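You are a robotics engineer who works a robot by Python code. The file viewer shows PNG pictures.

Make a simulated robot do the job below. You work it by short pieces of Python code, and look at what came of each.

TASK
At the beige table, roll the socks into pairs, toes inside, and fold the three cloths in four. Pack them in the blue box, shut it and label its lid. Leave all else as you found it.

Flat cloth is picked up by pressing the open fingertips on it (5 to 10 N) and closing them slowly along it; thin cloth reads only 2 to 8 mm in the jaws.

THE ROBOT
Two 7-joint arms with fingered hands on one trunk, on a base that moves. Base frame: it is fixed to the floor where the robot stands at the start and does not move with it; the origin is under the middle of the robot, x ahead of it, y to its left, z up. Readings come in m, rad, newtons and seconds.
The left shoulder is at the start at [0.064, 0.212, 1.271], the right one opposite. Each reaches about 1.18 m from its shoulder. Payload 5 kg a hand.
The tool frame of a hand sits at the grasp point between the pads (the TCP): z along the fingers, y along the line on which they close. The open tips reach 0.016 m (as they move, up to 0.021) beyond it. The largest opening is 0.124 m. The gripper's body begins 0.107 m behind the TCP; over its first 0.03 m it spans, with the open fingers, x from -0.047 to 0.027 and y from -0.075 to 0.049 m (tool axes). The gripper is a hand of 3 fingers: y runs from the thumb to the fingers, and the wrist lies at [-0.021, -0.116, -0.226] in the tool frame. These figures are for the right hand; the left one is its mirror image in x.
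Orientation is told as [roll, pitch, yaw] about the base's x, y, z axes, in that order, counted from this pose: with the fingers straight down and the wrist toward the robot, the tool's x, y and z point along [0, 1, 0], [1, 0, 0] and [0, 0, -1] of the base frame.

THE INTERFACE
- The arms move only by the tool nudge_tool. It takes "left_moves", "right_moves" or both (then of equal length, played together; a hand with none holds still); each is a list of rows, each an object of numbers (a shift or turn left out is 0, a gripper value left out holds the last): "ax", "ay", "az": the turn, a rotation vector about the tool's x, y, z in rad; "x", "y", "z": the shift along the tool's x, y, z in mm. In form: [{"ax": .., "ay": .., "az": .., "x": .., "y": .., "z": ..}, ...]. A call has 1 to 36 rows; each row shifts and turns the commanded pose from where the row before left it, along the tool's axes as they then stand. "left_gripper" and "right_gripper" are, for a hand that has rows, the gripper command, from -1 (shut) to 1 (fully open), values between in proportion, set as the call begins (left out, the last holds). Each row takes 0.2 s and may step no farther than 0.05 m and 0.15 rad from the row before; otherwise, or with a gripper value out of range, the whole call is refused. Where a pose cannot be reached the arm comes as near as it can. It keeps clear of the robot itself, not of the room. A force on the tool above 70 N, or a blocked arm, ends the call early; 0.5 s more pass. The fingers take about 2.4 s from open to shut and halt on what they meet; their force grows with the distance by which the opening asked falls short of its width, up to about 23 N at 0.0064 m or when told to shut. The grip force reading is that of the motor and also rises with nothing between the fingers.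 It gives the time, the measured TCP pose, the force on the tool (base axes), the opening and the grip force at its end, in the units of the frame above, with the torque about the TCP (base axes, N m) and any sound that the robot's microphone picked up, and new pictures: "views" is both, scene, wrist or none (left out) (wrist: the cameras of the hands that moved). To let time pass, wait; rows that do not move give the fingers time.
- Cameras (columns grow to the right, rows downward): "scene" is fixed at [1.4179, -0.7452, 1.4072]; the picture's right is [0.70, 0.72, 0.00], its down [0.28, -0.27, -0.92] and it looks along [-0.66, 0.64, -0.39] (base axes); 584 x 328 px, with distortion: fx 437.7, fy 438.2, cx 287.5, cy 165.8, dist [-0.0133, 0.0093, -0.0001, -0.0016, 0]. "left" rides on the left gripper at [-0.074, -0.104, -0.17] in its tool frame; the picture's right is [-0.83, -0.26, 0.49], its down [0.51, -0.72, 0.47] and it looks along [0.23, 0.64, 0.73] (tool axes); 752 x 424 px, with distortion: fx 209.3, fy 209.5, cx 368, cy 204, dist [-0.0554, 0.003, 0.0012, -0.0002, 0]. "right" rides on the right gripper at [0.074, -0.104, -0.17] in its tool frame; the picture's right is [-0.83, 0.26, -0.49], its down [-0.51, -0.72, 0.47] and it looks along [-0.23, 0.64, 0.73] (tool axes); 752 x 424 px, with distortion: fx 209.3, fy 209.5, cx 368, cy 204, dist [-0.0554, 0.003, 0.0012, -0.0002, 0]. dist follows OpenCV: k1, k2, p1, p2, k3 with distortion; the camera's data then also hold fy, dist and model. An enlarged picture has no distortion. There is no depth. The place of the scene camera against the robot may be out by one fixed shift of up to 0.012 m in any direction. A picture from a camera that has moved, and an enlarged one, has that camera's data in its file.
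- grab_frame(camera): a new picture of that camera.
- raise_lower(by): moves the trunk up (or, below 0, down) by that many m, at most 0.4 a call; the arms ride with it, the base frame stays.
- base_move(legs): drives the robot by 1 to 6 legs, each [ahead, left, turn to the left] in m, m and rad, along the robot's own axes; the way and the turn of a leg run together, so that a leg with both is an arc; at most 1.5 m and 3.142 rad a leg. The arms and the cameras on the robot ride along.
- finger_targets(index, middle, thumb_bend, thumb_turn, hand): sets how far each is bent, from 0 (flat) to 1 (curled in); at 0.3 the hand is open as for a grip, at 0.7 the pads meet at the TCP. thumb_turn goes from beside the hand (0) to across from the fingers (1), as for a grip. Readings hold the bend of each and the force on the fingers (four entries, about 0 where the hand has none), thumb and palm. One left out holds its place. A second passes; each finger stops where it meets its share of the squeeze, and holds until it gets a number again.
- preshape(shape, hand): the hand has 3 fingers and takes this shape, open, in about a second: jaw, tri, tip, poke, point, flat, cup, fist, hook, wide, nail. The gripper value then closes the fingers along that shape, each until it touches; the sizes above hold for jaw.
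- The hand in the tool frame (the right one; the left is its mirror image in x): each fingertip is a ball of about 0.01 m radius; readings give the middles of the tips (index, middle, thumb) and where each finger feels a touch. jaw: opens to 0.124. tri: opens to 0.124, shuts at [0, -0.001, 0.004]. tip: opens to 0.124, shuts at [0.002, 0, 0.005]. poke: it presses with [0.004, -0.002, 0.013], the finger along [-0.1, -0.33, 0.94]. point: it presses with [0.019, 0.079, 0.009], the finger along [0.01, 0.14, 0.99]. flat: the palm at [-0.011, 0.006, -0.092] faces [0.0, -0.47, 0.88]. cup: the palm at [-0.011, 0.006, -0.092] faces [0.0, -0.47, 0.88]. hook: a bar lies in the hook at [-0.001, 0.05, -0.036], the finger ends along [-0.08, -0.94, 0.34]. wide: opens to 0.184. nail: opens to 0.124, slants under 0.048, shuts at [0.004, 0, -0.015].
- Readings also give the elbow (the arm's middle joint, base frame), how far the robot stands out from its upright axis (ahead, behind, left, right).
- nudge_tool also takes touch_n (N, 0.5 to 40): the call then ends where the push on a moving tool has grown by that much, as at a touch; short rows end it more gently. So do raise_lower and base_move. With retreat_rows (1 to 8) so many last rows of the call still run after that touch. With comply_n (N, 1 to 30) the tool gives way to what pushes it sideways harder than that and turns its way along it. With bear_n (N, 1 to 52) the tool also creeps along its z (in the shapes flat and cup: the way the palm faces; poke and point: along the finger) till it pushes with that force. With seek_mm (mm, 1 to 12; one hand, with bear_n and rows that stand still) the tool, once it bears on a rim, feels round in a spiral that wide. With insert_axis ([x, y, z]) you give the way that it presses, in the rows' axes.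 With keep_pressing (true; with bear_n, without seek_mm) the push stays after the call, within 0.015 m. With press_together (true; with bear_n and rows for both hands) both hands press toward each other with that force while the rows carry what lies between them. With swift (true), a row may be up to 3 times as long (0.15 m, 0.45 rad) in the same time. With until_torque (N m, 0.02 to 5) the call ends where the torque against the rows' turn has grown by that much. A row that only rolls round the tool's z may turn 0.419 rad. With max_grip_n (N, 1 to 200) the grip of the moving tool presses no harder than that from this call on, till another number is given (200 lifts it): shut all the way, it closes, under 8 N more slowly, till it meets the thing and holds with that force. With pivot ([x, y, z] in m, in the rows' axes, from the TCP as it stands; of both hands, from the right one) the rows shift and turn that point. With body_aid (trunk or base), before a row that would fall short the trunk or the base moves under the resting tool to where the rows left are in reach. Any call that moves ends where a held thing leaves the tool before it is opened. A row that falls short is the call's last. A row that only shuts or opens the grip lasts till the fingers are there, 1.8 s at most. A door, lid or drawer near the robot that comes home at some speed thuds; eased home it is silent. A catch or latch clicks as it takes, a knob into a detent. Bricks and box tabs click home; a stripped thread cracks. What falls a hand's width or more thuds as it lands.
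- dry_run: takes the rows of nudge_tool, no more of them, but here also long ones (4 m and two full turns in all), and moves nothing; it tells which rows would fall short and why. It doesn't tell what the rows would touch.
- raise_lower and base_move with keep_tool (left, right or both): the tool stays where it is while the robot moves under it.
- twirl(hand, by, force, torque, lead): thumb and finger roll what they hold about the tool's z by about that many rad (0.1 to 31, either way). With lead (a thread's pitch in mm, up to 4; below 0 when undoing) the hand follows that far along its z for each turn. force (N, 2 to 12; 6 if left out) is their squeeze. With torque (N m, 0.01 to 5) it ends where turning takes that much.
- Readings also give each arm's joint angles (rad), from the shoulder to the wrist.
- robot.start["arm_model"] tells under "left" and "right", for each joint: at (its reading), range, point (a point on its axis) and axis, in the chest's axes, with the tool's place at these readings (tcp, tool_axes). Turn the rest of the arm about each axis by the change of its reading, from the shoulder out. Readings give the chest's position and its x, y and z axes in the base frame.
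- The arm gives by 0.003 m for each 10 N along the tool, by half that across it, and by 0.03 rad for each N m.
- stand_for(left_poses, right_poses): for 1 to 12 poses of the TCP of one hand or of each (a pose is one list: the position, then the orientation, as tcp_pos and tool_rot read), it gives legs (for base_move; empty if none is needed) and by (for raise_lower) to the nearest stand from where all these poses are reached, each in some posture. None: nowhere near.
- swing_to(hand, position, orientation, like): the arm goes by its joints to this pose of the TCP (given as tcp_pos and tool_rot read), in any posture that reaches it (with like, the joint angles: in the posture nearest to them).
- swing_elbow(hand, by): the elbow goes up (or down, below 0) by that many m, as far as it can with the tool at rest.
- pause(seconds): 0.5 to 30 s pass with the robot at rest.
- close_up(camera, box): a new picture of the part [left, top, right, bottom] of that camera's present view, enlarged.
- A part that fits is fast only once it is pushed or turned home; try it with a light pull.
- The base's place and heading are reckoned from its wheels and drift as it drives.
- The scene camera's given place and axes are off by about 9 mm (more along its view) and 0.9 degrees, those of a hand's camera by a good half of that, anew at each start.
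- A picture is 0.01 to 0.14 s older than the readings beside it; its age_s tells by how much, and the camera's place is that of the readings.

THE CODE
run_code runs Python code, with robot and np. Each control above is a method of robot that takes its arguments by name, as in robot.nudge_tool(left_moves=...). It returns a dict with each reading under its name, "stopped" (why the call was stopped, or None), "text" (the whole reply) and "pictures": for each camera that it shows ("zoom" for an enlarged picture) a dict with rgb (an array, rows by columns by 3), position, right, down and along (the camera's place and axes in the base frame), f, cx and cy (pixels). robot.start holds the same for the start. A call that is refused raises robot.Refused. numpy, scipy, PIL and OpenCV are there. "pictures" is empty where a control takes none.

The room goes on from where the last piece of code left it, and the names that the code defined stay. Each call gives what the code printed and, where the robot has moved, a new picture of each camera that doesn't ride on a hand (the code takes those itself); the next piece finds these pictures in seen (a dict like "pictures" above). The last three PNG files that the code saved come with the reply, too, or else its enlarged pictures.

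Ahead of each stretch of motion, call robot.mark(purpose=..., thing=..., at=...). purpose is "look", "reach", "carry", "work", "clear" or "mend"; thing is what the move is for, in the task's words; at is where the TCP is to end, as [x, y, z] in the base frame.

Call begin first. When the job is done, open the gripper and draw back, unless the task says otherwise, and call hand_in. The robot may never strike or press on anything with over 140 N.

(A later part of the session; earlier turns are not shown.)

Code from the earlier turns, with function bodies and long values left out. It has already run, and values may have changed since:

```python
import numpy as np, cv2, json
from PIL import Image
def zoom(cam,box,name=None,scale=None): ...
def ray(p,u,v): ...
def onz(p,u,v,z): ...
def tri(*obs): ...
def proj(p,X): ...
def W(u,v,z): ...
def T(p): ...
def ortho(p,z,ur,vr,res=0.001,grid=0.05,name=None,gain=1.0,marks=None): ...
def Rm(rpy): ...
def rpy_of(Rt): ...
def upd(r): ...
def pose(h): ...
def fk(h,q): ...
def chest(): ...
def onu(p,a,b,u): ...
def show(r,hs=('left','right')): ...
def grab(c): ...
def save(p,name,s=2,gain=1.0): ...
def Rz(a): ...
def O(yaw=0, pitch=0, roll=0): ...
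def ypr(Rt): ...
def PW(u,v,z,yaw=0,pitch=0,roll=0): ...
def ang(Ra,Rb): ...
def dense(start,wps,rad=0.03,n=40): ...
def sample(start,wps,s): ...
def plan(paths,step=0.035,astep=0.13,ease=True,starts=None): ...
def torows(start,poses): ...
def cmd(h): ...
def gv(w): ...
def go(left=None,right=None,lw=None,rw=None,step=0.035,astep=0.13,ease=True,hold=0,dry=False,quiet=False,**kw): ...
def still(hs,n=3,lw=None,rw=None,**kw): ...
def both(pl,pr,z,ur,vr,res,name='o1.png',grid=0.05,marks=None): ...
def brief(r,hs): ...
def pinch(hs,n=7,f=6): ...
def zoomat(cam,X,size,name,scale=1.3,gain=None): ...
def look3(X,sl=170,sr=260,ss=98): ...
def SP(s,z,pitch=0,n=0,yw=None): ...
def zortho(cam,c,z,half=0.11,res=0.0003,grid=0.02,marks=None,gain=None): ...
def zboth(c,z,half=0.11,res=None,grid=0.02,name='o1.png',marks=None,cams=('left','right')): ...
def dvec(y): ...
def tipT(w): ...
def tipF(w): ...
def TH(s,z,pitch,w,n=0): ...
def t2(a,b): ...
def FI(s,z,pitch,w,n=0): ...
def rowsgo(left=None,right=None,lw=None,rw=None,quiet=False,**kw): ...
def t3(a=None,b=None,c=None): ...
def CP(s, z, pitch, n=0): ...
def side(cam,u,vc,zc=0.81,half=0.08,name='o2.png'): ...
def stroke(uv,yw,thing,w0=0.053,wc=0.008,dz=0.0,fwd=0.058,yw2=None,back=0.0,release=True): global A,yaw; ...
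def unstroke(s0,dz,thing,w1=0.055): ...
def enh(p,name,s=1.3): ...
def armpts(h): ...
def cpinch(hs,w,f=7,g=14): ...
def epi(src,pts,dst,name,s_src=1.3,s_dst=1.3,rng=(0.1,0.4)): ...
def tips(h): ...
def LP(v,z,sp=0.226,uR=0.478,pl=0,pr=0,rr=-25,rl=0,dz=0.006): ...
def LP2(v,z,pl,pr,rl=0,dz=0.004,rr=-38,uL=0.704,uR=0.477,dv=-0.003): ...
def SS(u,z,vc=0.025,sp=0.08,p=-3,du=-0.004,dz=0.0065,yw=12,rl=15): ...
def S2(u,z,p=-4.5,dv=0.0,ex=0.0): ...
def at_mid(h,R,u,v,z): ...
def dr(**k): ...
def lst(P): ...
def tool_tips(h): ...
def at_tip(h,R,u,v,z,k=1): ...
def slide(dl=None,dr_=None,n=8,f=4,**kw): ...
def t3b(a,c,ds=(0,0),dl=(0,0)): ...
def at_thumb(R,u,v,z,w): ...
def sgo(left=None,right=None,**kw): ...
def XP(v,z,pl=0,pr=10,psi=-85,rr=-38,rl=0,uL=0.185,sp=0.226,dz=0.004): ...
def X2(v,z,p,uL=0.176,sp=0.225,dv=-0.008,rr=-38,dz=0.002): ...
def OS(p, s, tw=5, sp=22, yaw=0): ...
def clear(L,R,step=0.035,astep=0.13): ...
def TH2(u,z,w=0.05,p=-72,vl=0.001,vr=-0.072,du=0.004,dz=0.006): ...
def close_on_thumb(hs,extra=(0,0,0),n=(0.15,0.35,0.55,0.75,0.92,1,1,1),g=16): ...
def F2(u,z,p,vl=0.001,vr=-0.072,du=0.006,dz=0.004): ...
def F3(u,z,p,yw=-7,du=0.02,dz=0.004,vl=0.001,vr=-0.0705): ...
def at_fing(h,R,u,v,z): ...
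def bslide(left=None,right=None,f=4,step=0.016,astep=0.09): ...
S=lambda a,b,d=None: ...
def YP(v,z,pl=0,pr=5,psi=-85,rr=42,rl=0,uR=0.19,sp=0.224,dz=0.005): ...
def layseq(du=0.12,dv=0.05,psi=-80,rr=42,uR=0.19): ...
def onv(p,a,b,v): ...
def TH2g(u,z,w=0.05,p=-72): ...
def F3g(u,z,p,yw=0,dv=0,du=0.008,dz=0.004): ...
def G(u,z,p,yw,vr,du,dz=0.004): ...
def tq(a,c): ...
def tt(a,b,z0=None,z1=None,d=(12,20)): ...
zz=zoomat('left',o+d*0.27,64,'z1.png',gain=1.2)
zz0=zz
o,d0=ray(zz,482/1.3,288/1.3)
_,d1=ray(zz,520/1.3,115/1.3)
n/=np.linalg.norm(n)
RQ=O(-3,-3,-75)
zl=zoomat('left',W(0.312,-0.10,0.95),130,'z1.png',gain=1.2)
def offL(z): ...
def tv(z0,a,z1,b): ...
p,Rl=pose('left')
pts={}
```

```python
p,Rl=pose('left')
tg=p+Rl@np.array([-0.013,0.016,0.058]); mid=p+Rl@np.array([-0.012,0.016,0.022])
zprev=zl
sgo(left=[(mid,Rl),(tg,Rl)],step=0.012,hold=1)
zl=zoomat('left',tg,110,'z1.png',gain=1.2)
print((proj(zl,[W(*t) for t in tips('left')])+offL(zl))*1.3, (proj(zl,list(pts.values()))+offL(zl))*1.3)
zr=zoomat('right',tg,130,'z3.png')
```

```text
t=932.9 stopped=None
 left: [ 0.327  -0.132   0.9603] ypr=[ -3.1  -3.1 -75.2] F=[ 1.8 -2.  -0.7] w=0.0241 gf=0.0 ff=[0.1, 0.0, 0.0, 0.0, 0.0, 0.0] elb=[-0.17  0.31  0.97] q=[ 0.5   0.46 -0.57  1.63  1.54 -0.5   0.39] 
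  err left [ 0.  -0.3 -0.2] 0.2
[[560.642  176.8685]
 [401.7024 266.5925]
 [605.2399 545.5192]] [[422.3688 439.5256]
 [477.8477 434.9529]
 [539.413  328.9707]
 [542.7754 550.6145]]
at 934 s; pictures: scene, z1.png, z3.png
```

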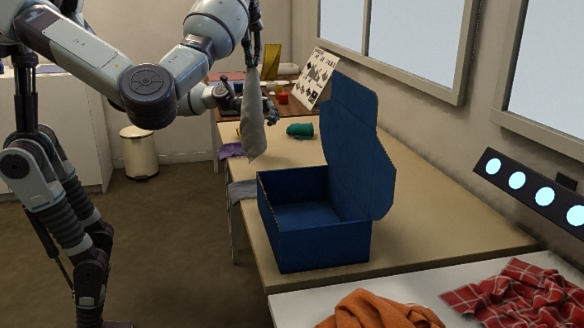

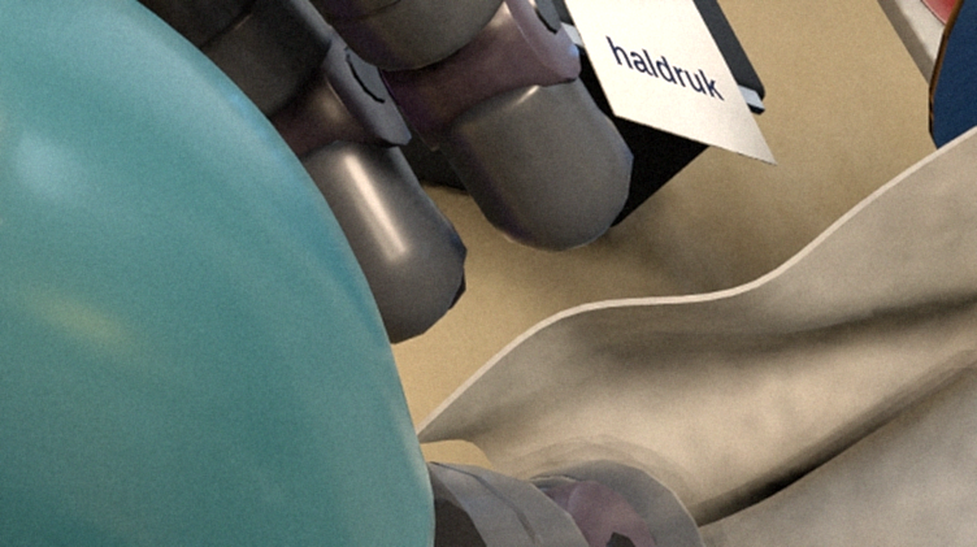

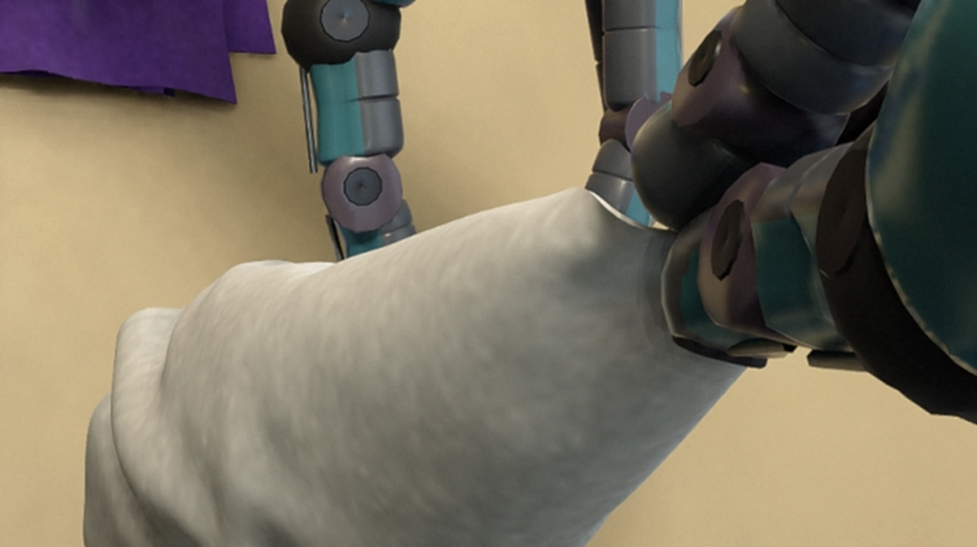

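```python
robot.mark(purpose='work',thing='white cloth',at=list(pose('left')[0]))
still(['left'],6,lw=0.0,max_grip_n=16)
zl=zoomat('left',tg,130,'z1.png',gain=1.2)
def YQ(v,z,pl=0,pr=0,psi=88,rr=-45,rl=0,uR=0.19,sp=0.224,dz=0.003,yl=-90): return PW(uR+sp,v,z+dz,yl,pl,rl),PW(uR,v,z,psi,pr,rr)
L,R=YQ(-0.222,1.03,uR=0.2,sp=0.215)
Lp=[PW(0.365,-0.15,0.975,-22,-3,-55),PW(0.405,-0.185,1.0,-55,0,-27),L]
Rp=[PW(0.26,-0.195,1.135,72,0,-15),PW(0.23,-0.21,1.085,80,0,-30),R]
sq=[YQ(-0.21,0.99),YQ(-0.145,0.985),YQ(-0.03,0.90),YQ(-0.1,0.875,pl=18,pr=-18),YQ(-0.16,0.815,pl=30,pr=-30,uR=0.175)]
print(dr(left=Lp,right=Rp)); print(dr(left=Lp+[s[0] for s in sq],right=Rp+[s[1] for s in sq])); print(clear(Lp,Rp))
pl,st=plan({'left':Lp,'right':Rp})
print([round(float(np.linalg.norm(a[0]-b[0])),3) for a,b in zip(pl['left'],pl['right'])], np.linalg.norm(pose('left')[0]-pose('right')[0]))
print(T(R[1][:,2]),T(R[1][:,0]))
```

```text
t=936.3 stopped=None
 left: [ 0.327  -0.1319  0.9602] ypr=[ -3.1  -3.1 -75.2] F=[ 1.7 -2.1 -0.8] w=0.0 gf=16.0 ff=[0.1, 0.1, 0.0, 0.1, 0.1, 0.1] elb=[-0.17  0.31  0.97] q=[ 0.5   0.46 -0.57  1.63  1.54 -0.5   0.39] 
17 rows: every row is in reach
29 rows: every row is in reach
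[np.float64(0.211), np.float64(0.201), np.float64(0.18), np.float64(0.163), np.float64(0.154), np.float64(0.15), np.float64(0.15), np.float64(0.154), np.float64(0.162), np.float64(0.172), np.float64(0.18), np.float64(0.188), np.float64(0.197), np.float64(0.202), np.float64(0.206), np.float64(0.212), np.float64(0.215)]
[0.211, 0.205, 0.2, 0.197, 0.194, 0.191, 0.189, 0.19, 0.191, 0.195, 0.196, 0.197, 0.199, 0.202, 0.206, 0.212, 0.215] 0.2150184410695975
[ 0.7067 -0.0247 -0.7071] [-0.7067  0.0247 -0.7071]
at 938 s; pictures: scene, z1.png
```

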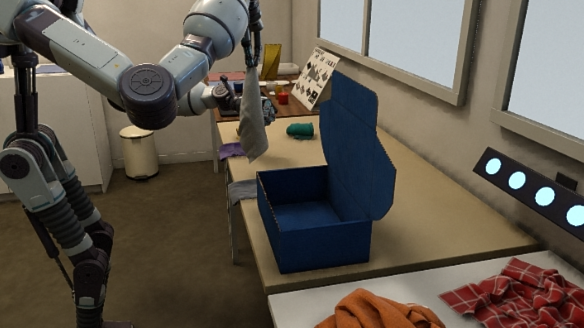

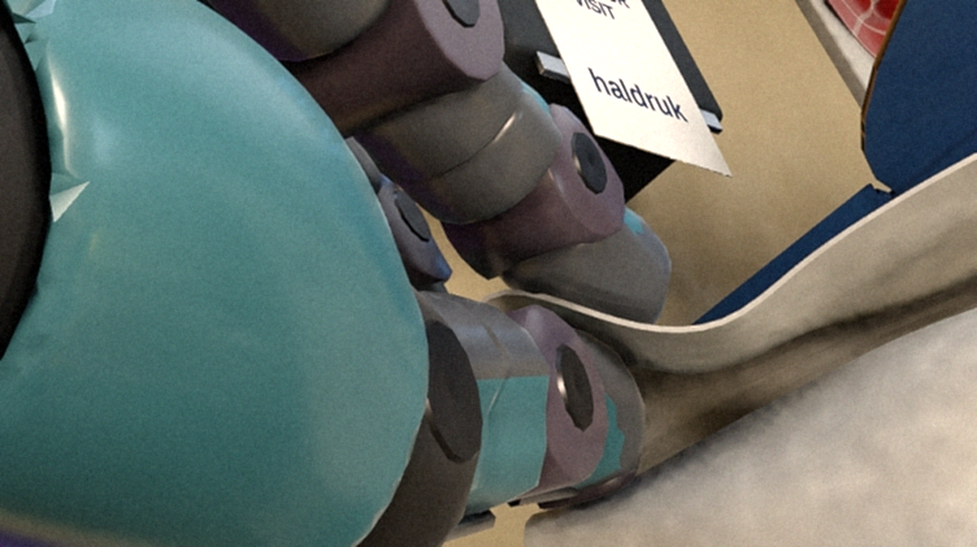

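```python
L,R=YQ(-0.203,1.03,uR=0.2,sp=0.215)
Lp=[PW(0.365,-0.145,0.975,-22,-3,-55),PW(0.405,-0.175,1.0,-55,0,-27),L]
Rp=[PW(0.258,-0.195,1.135,72,0,-15),PW(0.226,-0.205,1.085,80,0,-30),R]
robot.mark(purpose='work',thing='white cloth',at=list(R[0]))
sgo(left=Lp,right=Rp,step=0.025,astep=0.11,hold=2)
zl,zr,zs=look3(W(0.31,-0.2,0.92),420,420,170)
```

```text
t=943.1 stopped=None
 left: [ 0.4152 -0.2035  1.0316] ypr=[-89.8   0.5  -0.4] F=[-0.1 -0.3 -0.6] w=0.0 gf=16.1 ff=[0.0, 0.0, 0.0, 0.0, 0.1, 0.0] elb=[0.09 0.18 1.19] q=[ 1.28  0.2  -1.    1.12  1.44 -1.34 -0.84]
 right: [ 0.2007 -0.203   1.03  ] ypr=[ 87.9   0.1 -45.1] F=[1.  2.4 2.2] w=0.0 gf=15.9 ff=[0.1, 0.0, 0.0, 0.0, 0.0, 0.0] elb=[-0.18 -0.68  1.11] q=[ 0.62  0.92 -0.76  2.33  0.73 -0.9  -0.67] 
  err left [ 0.2 -0.5 -1.4] 0.7
  err right [ 0.7 -0.   0. ] 0.2
at 944 s; pictures: scene, z1.png, z2.png, z3.png
```

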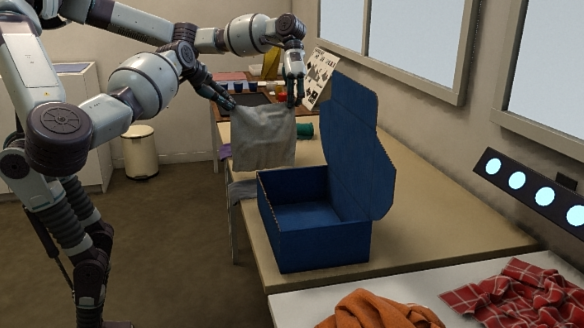

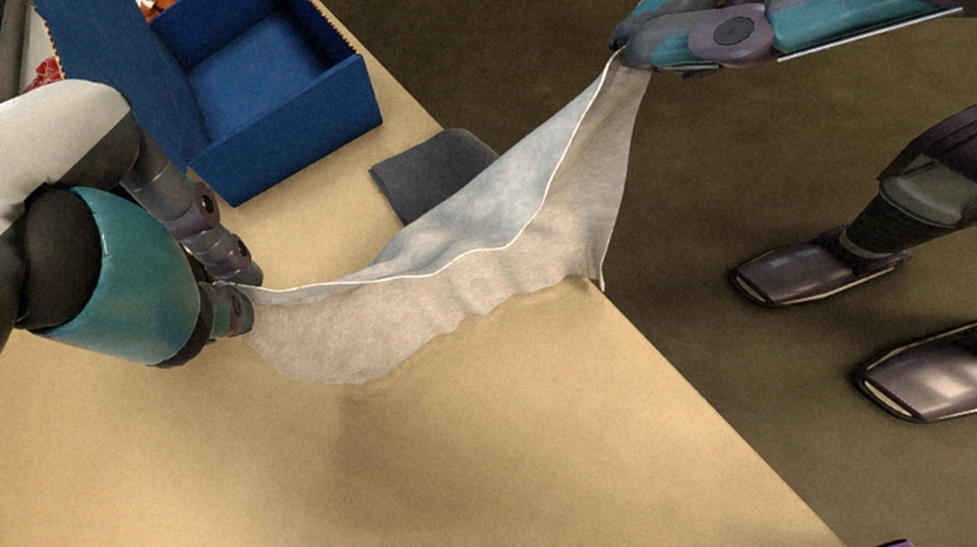

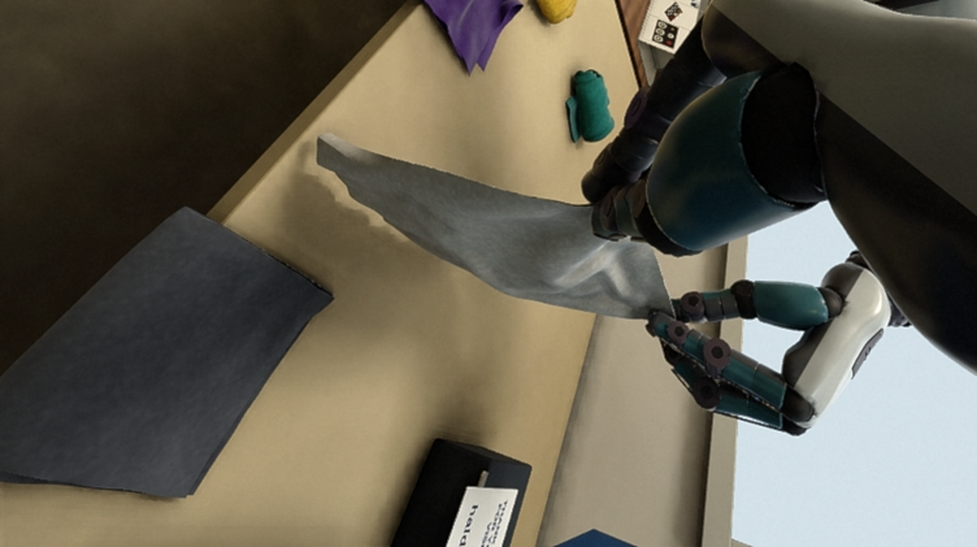

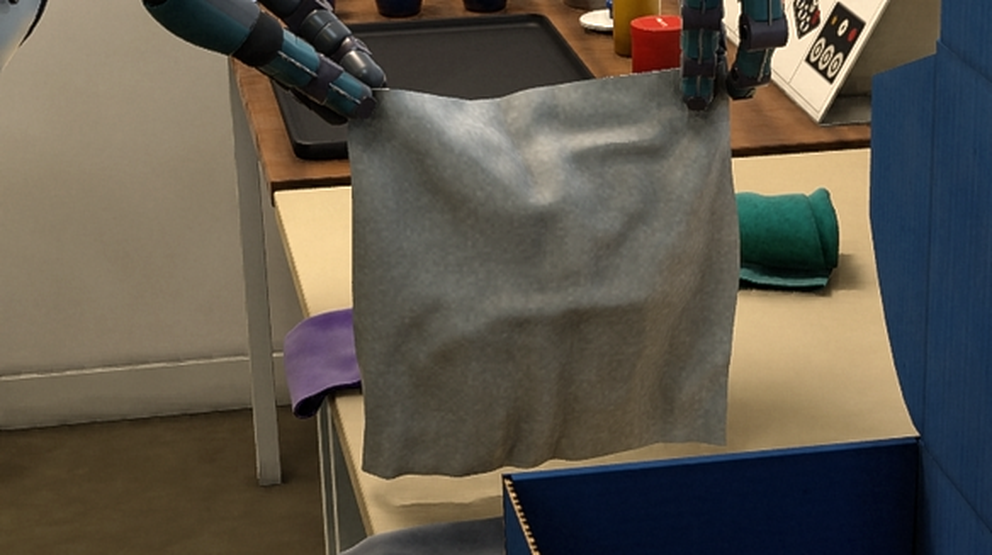

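```python
print((proj(zs,[W(*t) for t in tips('right')])*1.7).round(0),(proj(zs,[W(*t) for t in tips('left')])*1.7).round(0))
dsr=np.array([355,103])-proj(zs,[W(*tips('right')[2])])[0]*1.7; print(dsr)
def L3(a): o=offL(zl)*1.3; return (a[0]-o[0],a[1]-o[1])
def S3(c): return (c[0]-dsr[0],c[1]-dsr[1])
print('near bottom',t3(L3((603,292)),(317,165),S3((363,470))),t3(L3((603,292)),None,S3((363,470))))
print('far bottom',t3(L3((360,384)),None,S3((725,445))))
for px in [(348,122),(385,88),(680,70),(730,95),(490,98)]:
    q=S3(px); print(px,T(onv(zs,q[0]/1.7,q[1]/1.7,-0.203)))
print('top edge',[T(onz(zl,*(np.array(L3(p))/1.3),1.04)).round(3) for p in [(612,58),(570,150),(515,243),(430,272),(260,288)]])
```

```text
[[297. 125.]
 [325.  98.]
 [313. 117.]] [[657.  97.]
 [703.  91.]
 [672.  88.]]
[ 42.4743 -14.2362]
near bottom (array([ 0.2051, -0.1877,  0.7975]), [0.0088, 0.0113, 0.0049]) (array([ 0.2011, -0.1801,  0.7931]), [0.0001, 0.0001])
far bottom (array([ 0.4155, -0.1924,  0.7913]), [0.0064, 0.0064])
(348, 122) [ 0.2023 -0.203   1.0151]
(385, 88) [ 0.2239 -0.203   1.0333]
(680, 70) [ 0.3929 -0.203   1.033 ]
(730, 95) [ 0.4225 -0.203   1.0164]
(490, 98) [ 0.2827 -0.203   1.0237]
top edge [array([ 0.222, -0.207,  1.04 ]), array([ 0.259, -0.18 ,  1.04 ]), array([ 0.296, -0.158,  1.04 ]), array([ 0.325, -0.162,  1.04 ]), array([ 0.392, -0.191,  1.04 ])]
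at 944 s; pictures: none, as the robot has not moved
```

```python
L,R=YQ(-0.205,1.028,uR=0.185,sp=0.232,rr=-48)
sgo(left=[L],right=[R],step=0.008,hold=2)
zl,zr,zs=look3(W(0.31,-0.2,0.92),420,420,170)
```

```text
t=945.4 stopped=None
 left: [ 0.4176 -0.205   1.031 ] ypr=[-90.2  -0.2   0.2] F=[-0.3 -0.1 -0.4] w=0.0 gf=16.3 ff=[0.0, 0.0, 0.1, 0.1, 0.1, 0.0] elb=[0.09 0.18 1.19] q=[ 1.28  0.2  -0.99  1.12  1.45 -1.33 -0.86]
 right: [ 0.1844 -0.2045  1.0276] ypr=[ 88.2   0.1 -47.9] F=[1.1 2.2 2.3] w=0.0 gf=16.6 ff=[0.1, 0.0, 0.1, 0.0, 0.0, 0.1] elb=[-0.2  -0.68  1.11] q=[ 0.56  0.95 -0.75  2.37  0.64 -0.86 -0.66] 
  err left [ 0.6 -0.   0. ] 0.4
  err right [-0.6  0.5 -0.4] 0.3
at 946 s; pictures: scene, z1.png, z2.png, z3.png
```

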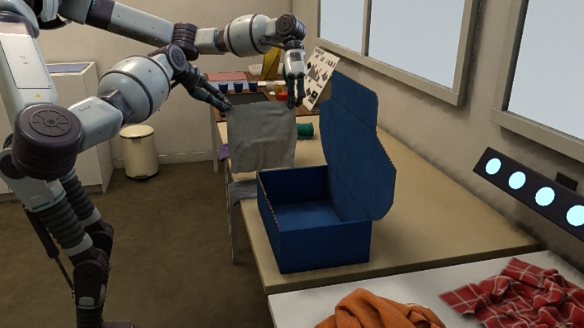

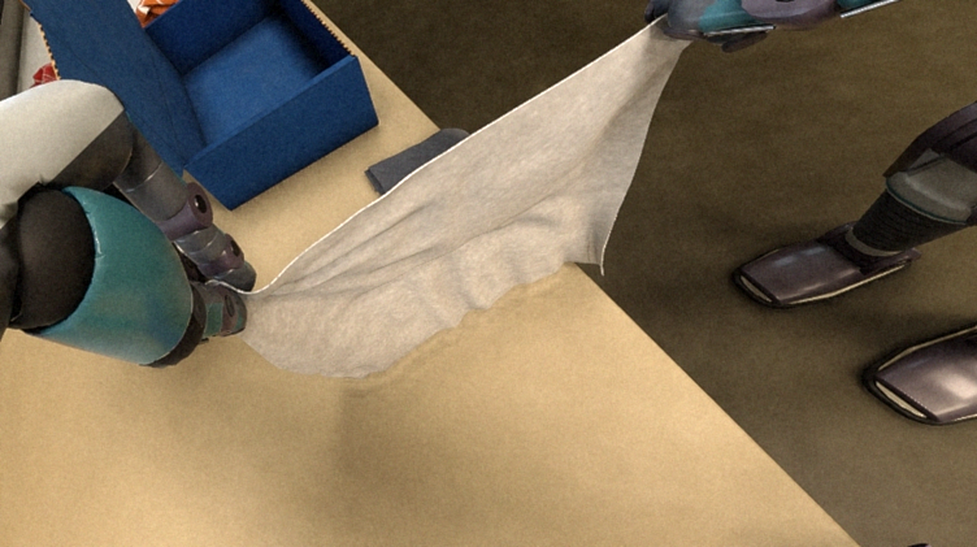

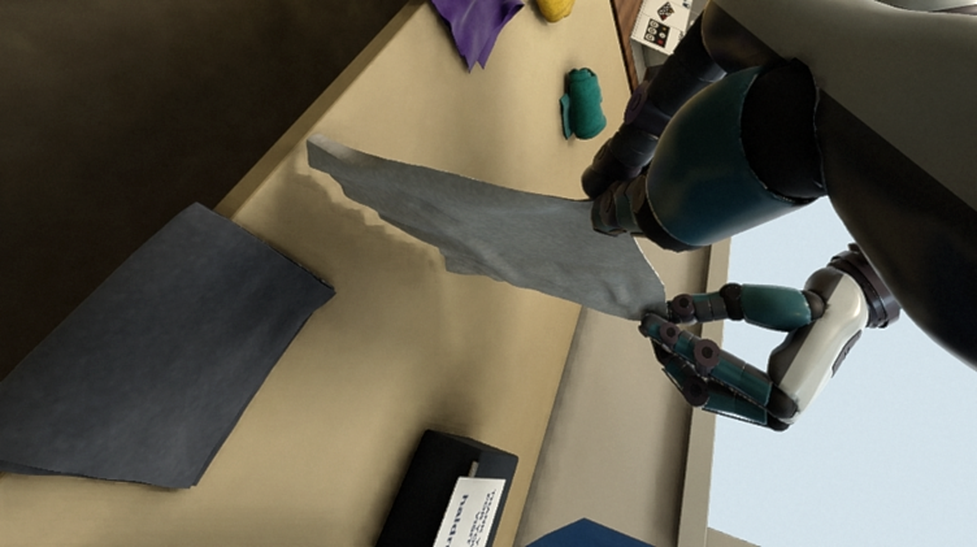

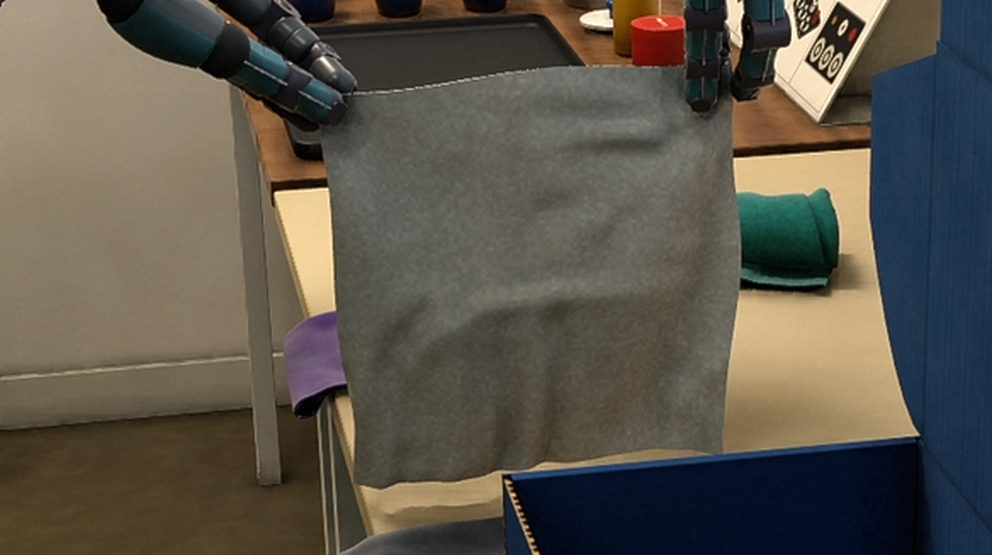

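```python
k=dict(uR=0.175,sp=0.234,rr=-48)
sq=[YQ(-0.207,1.022,**k),YQ(-0.193,0.992,**k),YQ(-0.135,0.985,**k),YQ(-0.035,0.902,**k)]
robot.mark(purpose='work',thing='white cloth',at=list(sq[-1][1][0]))
sgo(left=[s[0] for s in sq],right=[s[1] for s in sq],step=[0.008,0.012,0.02,0.02],astep=0.06)
zboth((0.29,-0.12),0.781,0.16)
zs=zoomat('scene',W(0.30,-0.1,0.83),130,'z3.png',1.7)
```

```text
t=949.9 stopped=None
 left: [ 0.4086 -0.0345  0.9066] ypr=[-89.7   0.   -0.1] F=[-0.2 -0.5 -0.7] w=0.0 gf=15.9 ff=[0.1, 0.1, 0.0, 0.0, 0.0, 0.0] elb=[0.04 0.28 1.14] q=[ 1.12  0.42 -0.96  1.14  1.51 -1.29 -1.1 ]
 right: [ 0.1763 -0.0352  0.9032] ypr=[ 88.1   0.1 -48. ] F=[0.9 2.4 2.7] w=0.0 gf=16.4 ff=[0.0, 0.0, 0.1, 0.0, 0.1, 0.1] elb=[-0.19 -0.52  0.97] q=[ 0.48  0.53 -0.94  2.15  0.22 -0.92 -0.64] 
  err left [-0.4  0.5  1.6] 0.3
  err right [ 1.3 -0.2  1.2] 0.1
at 950 s; pictures: scene, o1.png, z3.png
```

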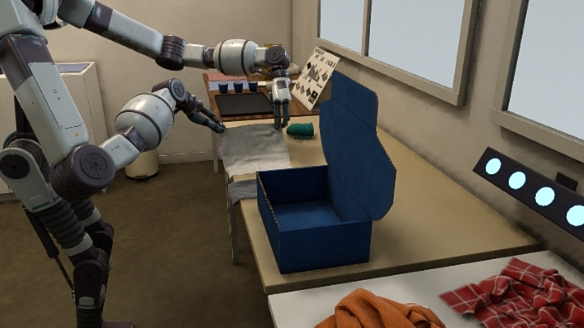

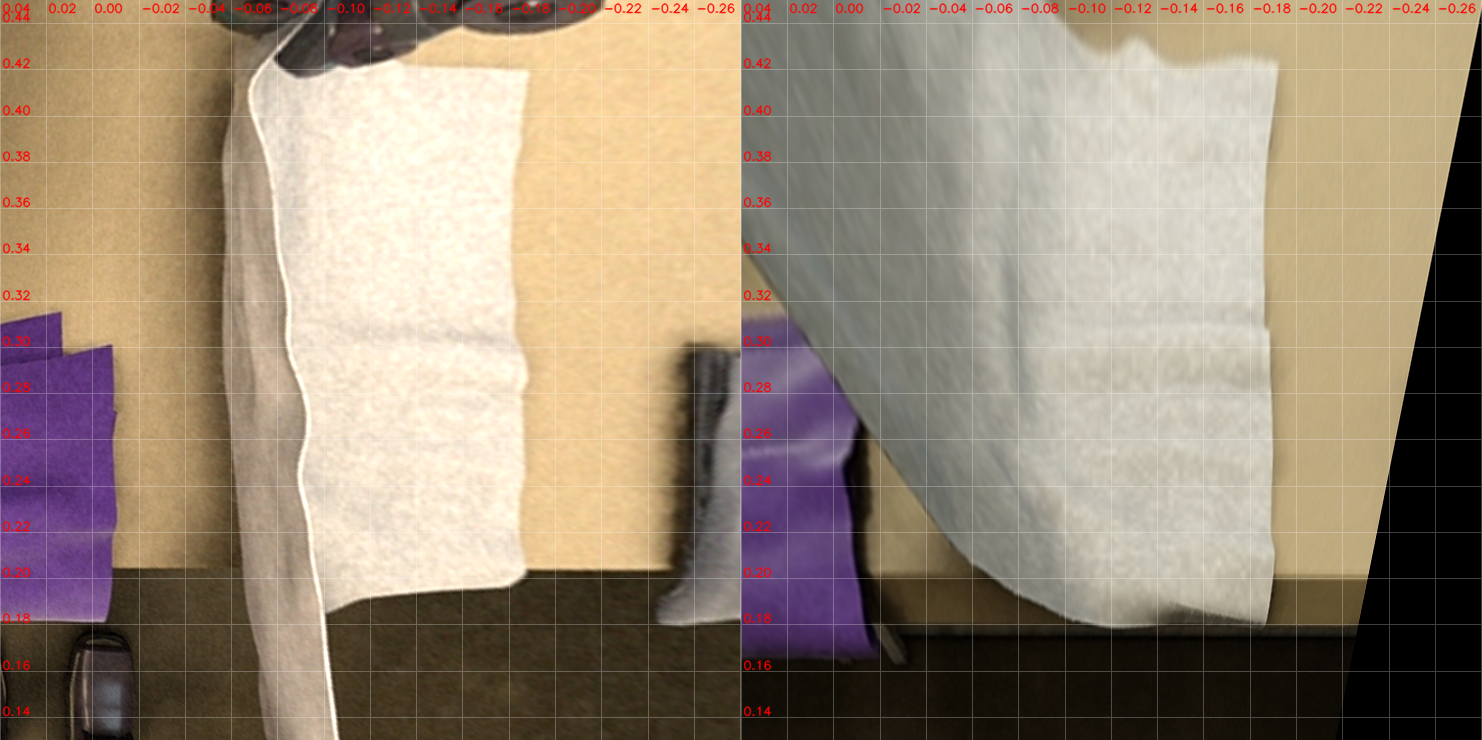

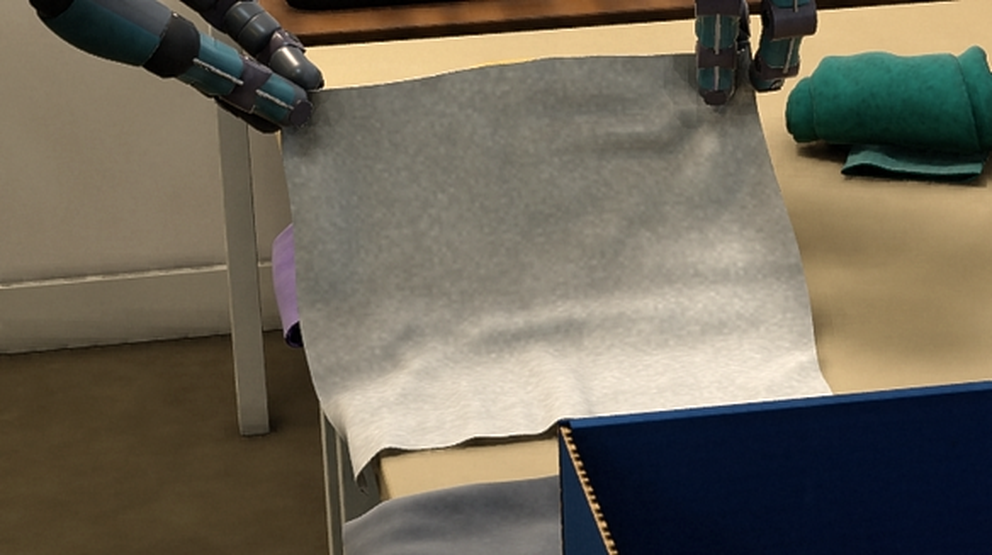

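```python
k=dict(rr=-48)
sq=[YQ(-0.075,0.897,pl=8,pr=-8,uR=0.177,sp=0.233,**k),YQ(-0.13,0.872,pl=19,pr=-17,uR=0.18,sp=0.232,**k),YQ(-0.177,0.813,pl=30,pr=-25,uR=0.182,sp=0.230,dz=0.004,**k)]
p,Rr=sq[-1][1]; print([T(p+Rr@np.array(a)).round(3) for a in ([0,-0.04,-0.05],[0,-0.075,-0.11],[-0.021,-0.116,-0.226],[0.074,-0.104,-0.17],[-0.03,0.03,-0.05])])
sgo(left=[s[0] for s in sq],right=[s[1] for s in sq],step=0.018,astep=0.07)
zboth((0.30,-0.125),0.785,0.15)
zs=zoomat('scene',W(0.30,-0.12,0.81),130,'z3.png',1.7)
```

```text
[array([ 0.143, -0.226,  0.826]), array([ 0.097, -0.273,  0.848]), array([ 0.022, -0.347,  0.915]), array([ 0.002, -0.29 ,  0.822]), array([ 0.165, -0.173,  0.876])]
t=952.9 stopped=None
 left: [ 0.411  -0.1757  0.8164] ypr=[-90.   30.1  -0.1] F=[-0.8 -0.1 -0.2] w=0.0 gf=15.9 ff=[0.0, 0.1, 0.1, 0.1, 0.1, 0.0] elb=[0.08 0.07 1.16] q=[ 1.24 -0.03 -1.26  0.7   1.12 -1.32 -0.89]
 right: [ 0.1813 -0.1768  0.8116] ypr=[ 88.2 -24.9 -48.4] F=[1.3 2.2 2.9] w=0.0 gf=15.8 ff=[0.1, 0.1, 0.0, 0.0, 0.0, 0.0] elb=[-0.27 -0.66  1.05] q=[ 0.33  0.87 -0.93  1.91  0.45  0.02 -0.56] 
  err left [-1.   1.3 -0.6] 0.1
  err right [-0.7  0.2 -1.4] 0.4
at 956 s; pictures: scene, o1.png, z3.png
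```

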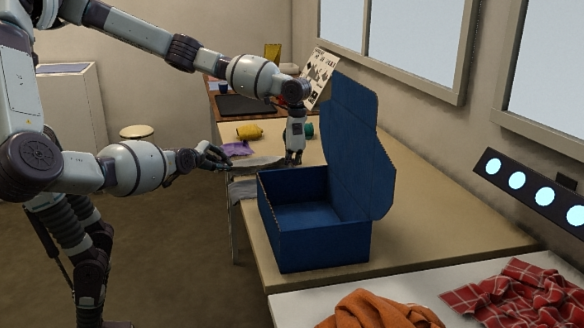

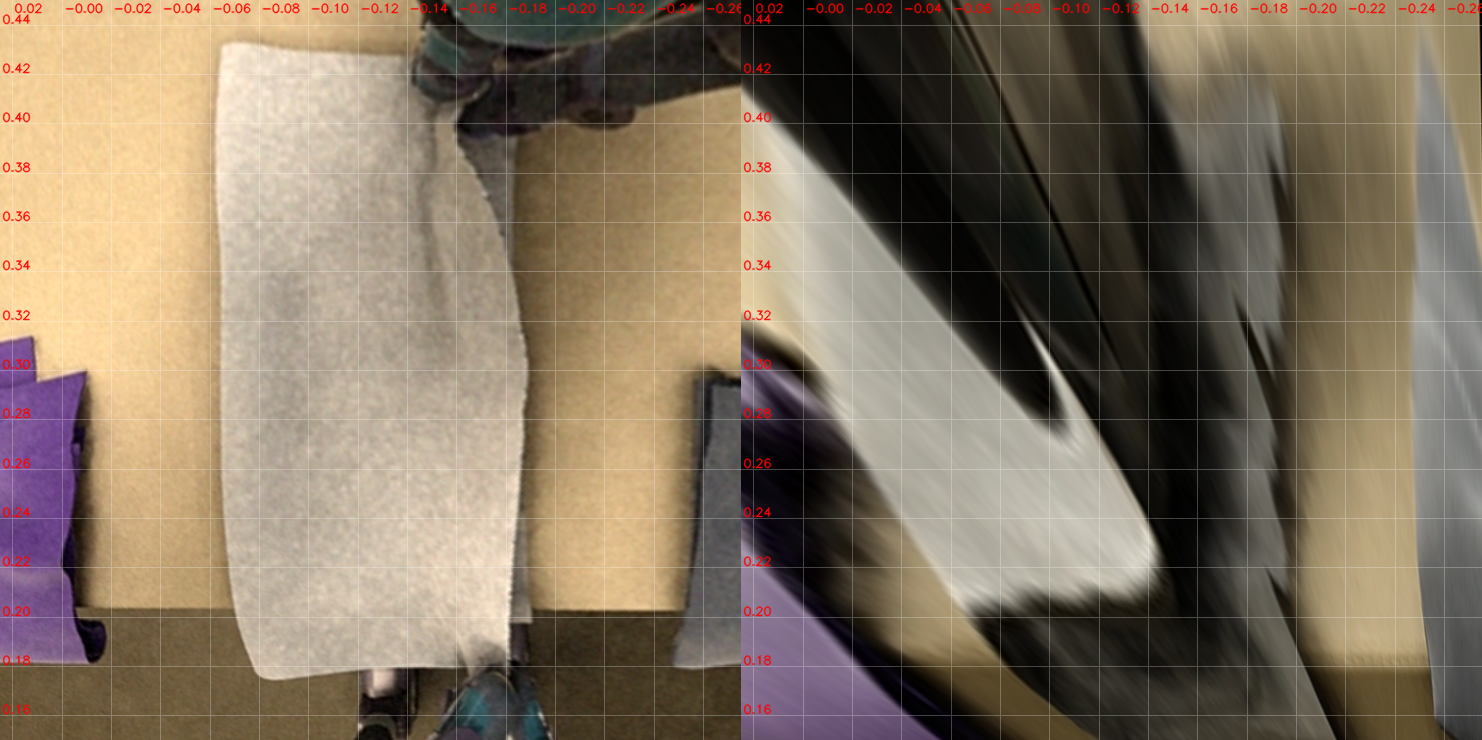

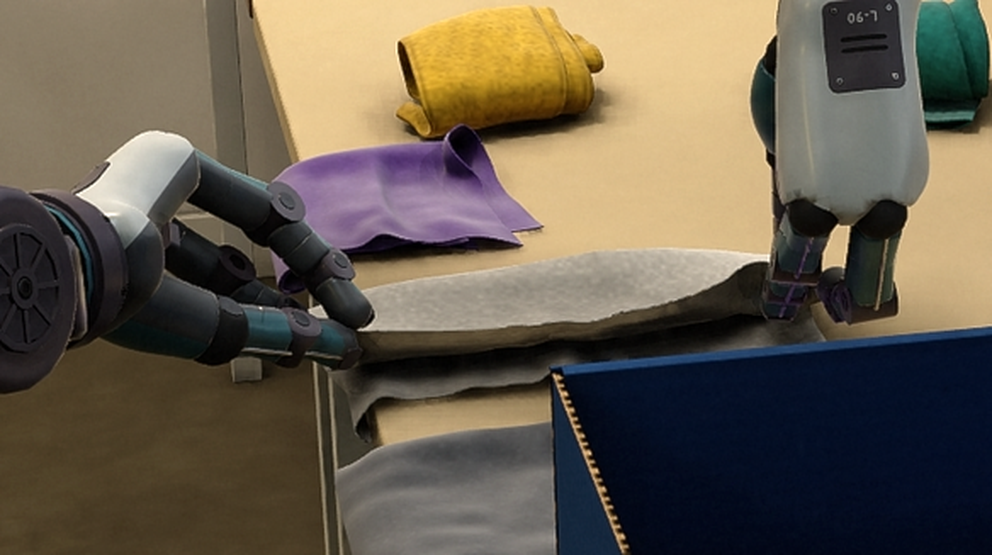

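```python
robot.mark(purpose='clear',thing='white cloth',at=list(W(0.135,-0.22,0.86)))
still(['left','right'],2,lw=0.02,rw=0.022)
Lp=[PW(0.411,-0.195,0.822,-90,30,0),PW(0.411,-0.212,0.845,-90,27,0),PW(0.40,-0.19,0.90,-85,12,0)]
Rp=[PW(0.165,-0.190,0.816,88,-25,-48),PW(0.142,-0.205,0.832,85,-25,-46),PW(0.125,-0.20,0.85,72,-30,-36)]
sgo(left=Lp,right=Rp,step=0.02)
Image.fromarray(zortho('left',(0.30,-0.125),0.788,0.15,0.0004,gain=1.0)).save('o1.png')
zr=zoomat('right',W(0.2,-0.125,0.775),240,'z2.png',gain=1.4)
zs=zoomat('scene',W(0.30,-0.12,0.81),130,'z3.png',1.7)
```

```text
t=957.6 stopped=None
 left: [ 0.4116 -0.1768  0.8164] ypr=[-90.   30.1   0. ] F=[-0.5 -0.3 -0.2] w=0.0207 gf=0.0 ff=[0.0, 0.0, 0.1, 0.0, 0.0, 0.1] elb=[0.08 0.06 1.16] q=[ 1.24 -0.03 -1.26  0.7   1.12 -1.32 -0.89]
 right: [ 0.1809 -0.1774  0.8117] ypr=[ 88.  -25.2 -48.1] F=[1.4 1.8 2.8] w=0.0233 gf=0.1 ff=[0.0, 0.1, 0.1, 0.0, 0.0, 0.1] elb=[-0.27 -0.66  1.05] q=[ 0.33  0.87 -0.93  1.91  0.46  0.03 -0.56] 
t=959.5 stopped=None
 left: [ 0.3999 -0.1903  0.8986] ypr=[-85.3  12.1   0.1] F=[-0.4 -0.3 -0.5] w=0.0204 gf=0.1 ff=[0.0, 0.1, 0.0, 0.0, 0.1, 0.1] elb=[0.09 0.18 1.19] q=[ 1.31  0.2  -1.34  1.06  1.44 -1.16 -0.74]
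 right: [ 0.125  -0.1997  0.8491] ypr=[ 72.  -30.1 -36.1] F=[1.1 2.  2.2] w=0.0229 gf=0.0 ff=[0.0, 0.1, 0.0, 0.0, 0.0, 0.0] elb=[-0.38 -0.64  1.03] q=[-0.02  0.8  -0.56  2.12  0.47 -0.18 -0.48] 
  err left [-0.1 -0.3 -1.4] 0.4
  err right [ 0.   0.3 -0.9] 0.1
at 959 s; pictures: scene, o1.png, z2.png, z3.png
```

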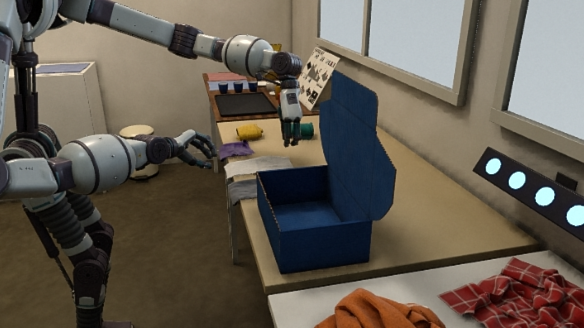

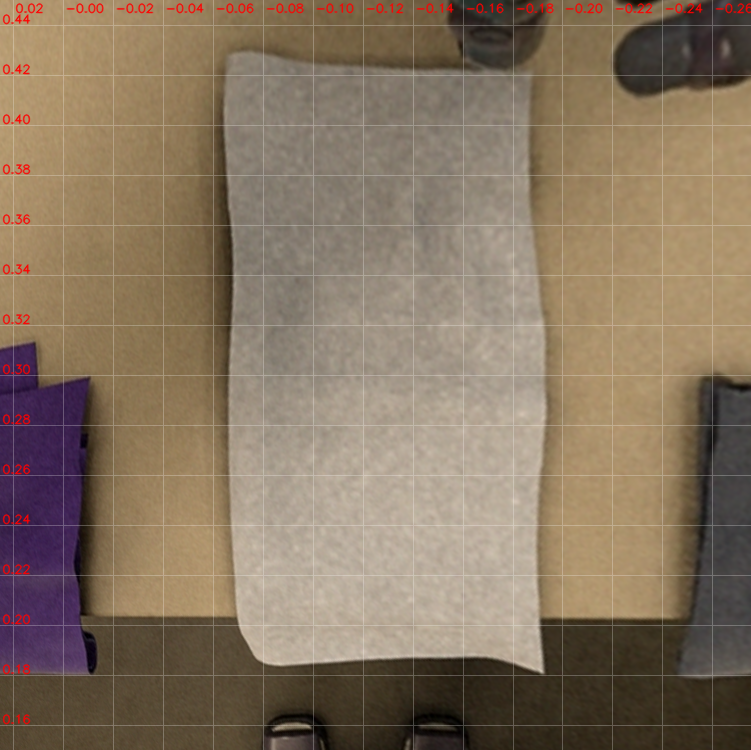

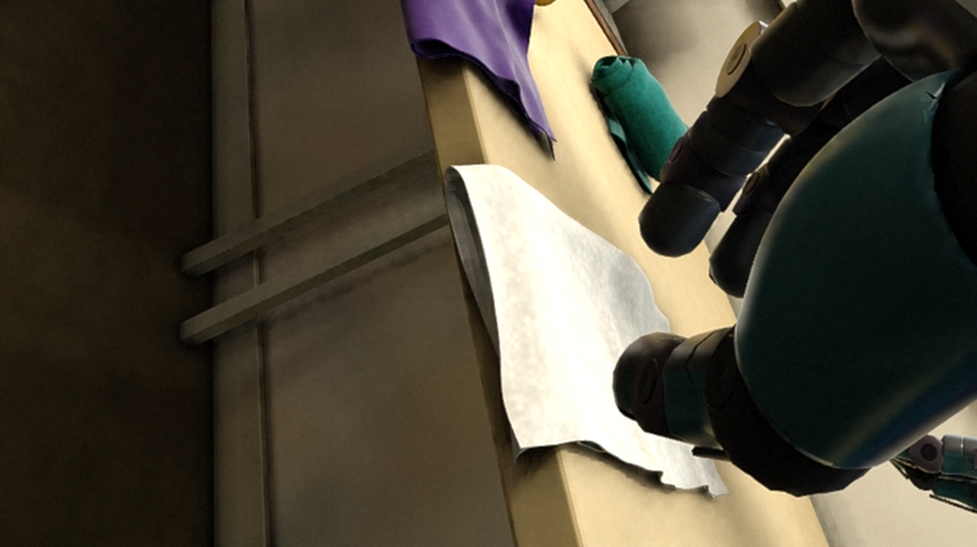

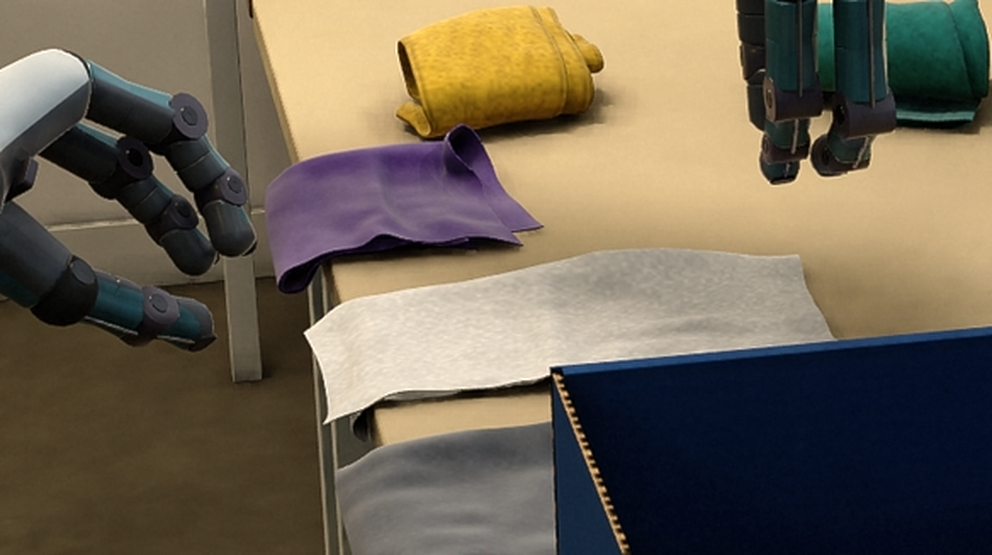

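```python
zr=zoomat('right',W(0.192,-0.17,0.768),90,'z2.png',gain=2.2)
zs=zoomat('scene',W(0.215,-0.17,0.775),50,'z3.png',1.7,gain=1.8)
print((proj(zs,[W(*t) for t in tips('right')])*1.7).round(0))
print((proj(zr,[W(0.203,v,z) for v in(-0.19,-0.17,-0.15) for z in (0.778,0.7557)])*1.3).round(0))
```

```text
[[-11. -43.]
 [ 91. -94.]
 [-37. 130.]]
[[646. 413.]
 [491. 484.]
 [609. 266.]
 [460. 335.]
 [574. 130.]
 [431. 197.]]
at 959 s; pictures: z2.png, z3.png
```

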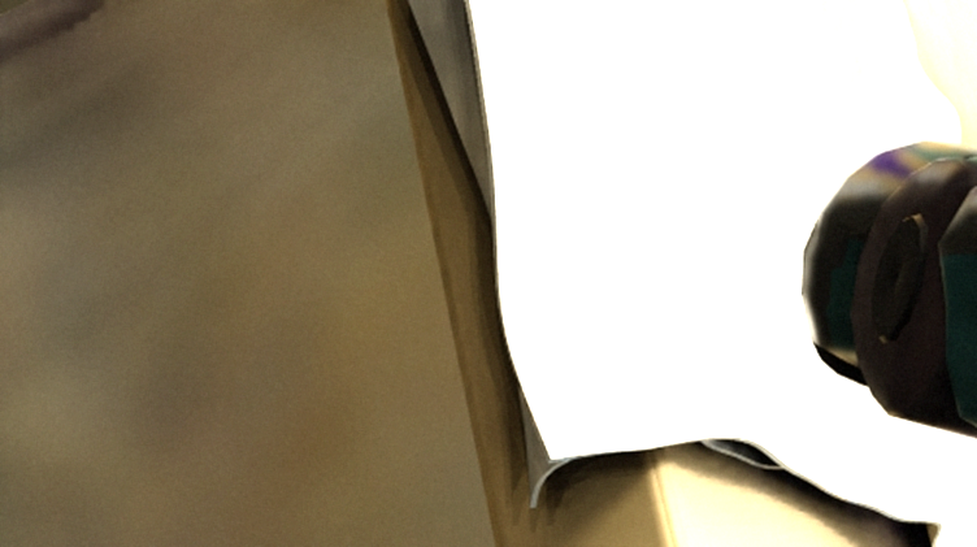

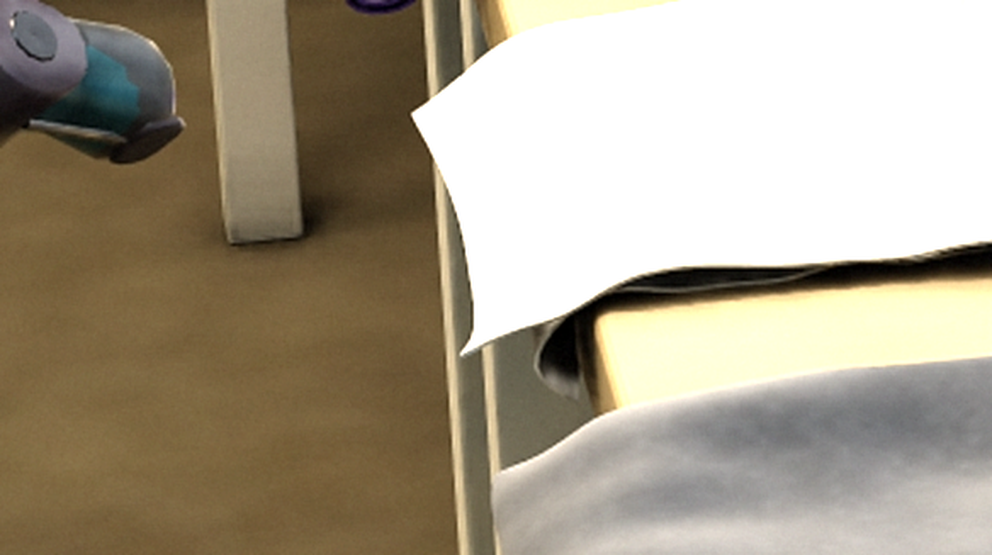

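```python
VL,VR=-0.091,-0.166
Lp=[PW(0.30,-0.115,0.90,-58,-8,-5),PW(0.19,-0.08,0.885,-28,-30,-10),PW(0.14,-0.08,0.835,-18,-55,-10),TH2g(0.148,0.738)[0]]
Rt=TH2g(0.148,0.738)[1]
Rp=[PW(0.12,-0.197,0.83,55,-43,-22),PW(0.125,-0.19,0.805,35,-60,-6),(W(0.135,-0.18,0.785),Rt[1]),Rt]
print(clear(Lp,Rp))
robot.mark(purpose='reach',thing='white cloth',at=list(Rt[0]))
sgo(left=Lp,right=Rp,lw=0.05,rw=0.05)
print(tips('left'),tips('right'))
zl=zoomat('left',W(0.185,-0.14,0.765),190,'z1.png',gain=1.6)
zr=zoomat('right',W(0.185,-0.12,0.765),190,'z2.png',gain=1.6)
zs=zoomat('scene',W(0.2,-0.14,0.775),70,'z3.png',1.7,gain=1.2)
```

```text
[np.float64(0.271), np.float64(0.254), np.float64(0.238), np.float64(0.224), np.float64(0.213), np.float64(0.199), np.float64(0.184), np.float64(0.171), np.float64(0.16), np.float64(0.153), np.float64(0.142), np.float64(0.131), np.float64(0.121), np.float64(0.113), np.float64(0.095), np.float64(0.079), np.float64(0.071)]
t=964.2 stopped=None
 left: [ 0.1599 -0.0939  0.7786] ypr=[-15.5 -71.7  -7.1] F=[ 1.4  1.  -0.5] w=0.0485 gf=0.0 ff=[0.0, 0.0, 0.0, 0.1, 0.0, 0.0] elb=[-0.43  0.2   0.91] q=[-0.1   0.22 -0.46  1.57  0.25  0.65 -0.12]
 right: [ 0.1567 -0.1642  0.7739] ypr=[ 16.1 -71.3   6.7] F=[ 1.6 -0.2  3. ] w=0.0485 gf=0.0 ff=[0.0, 0.0, 0.0, 0.0, 0.0, 0.0] elb=[-0.4  -0.49  0.93] q=[-0.04  0.44 -0.6   1.58  0.56  0.74 -0.26] 
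  err left [-0.6 -0.9 -0.6] 0.4
  err right [ 0.2 -0.2  0.7] 0.1
[[ 0.1716 -0.107   0.8105]
 [ 0.1813 -0.0847  0.8101]
 [ 0.1522 -0.0925  0.7431]] [[ 0.1683 -0.1509  0.8043]
 [ 0.1772 -0.1745  0.8046]
 [ 0.1483 -0.1657  0.7394]]
at 964 s; pictures: scene, z1.png, z2.png, z3.png
```

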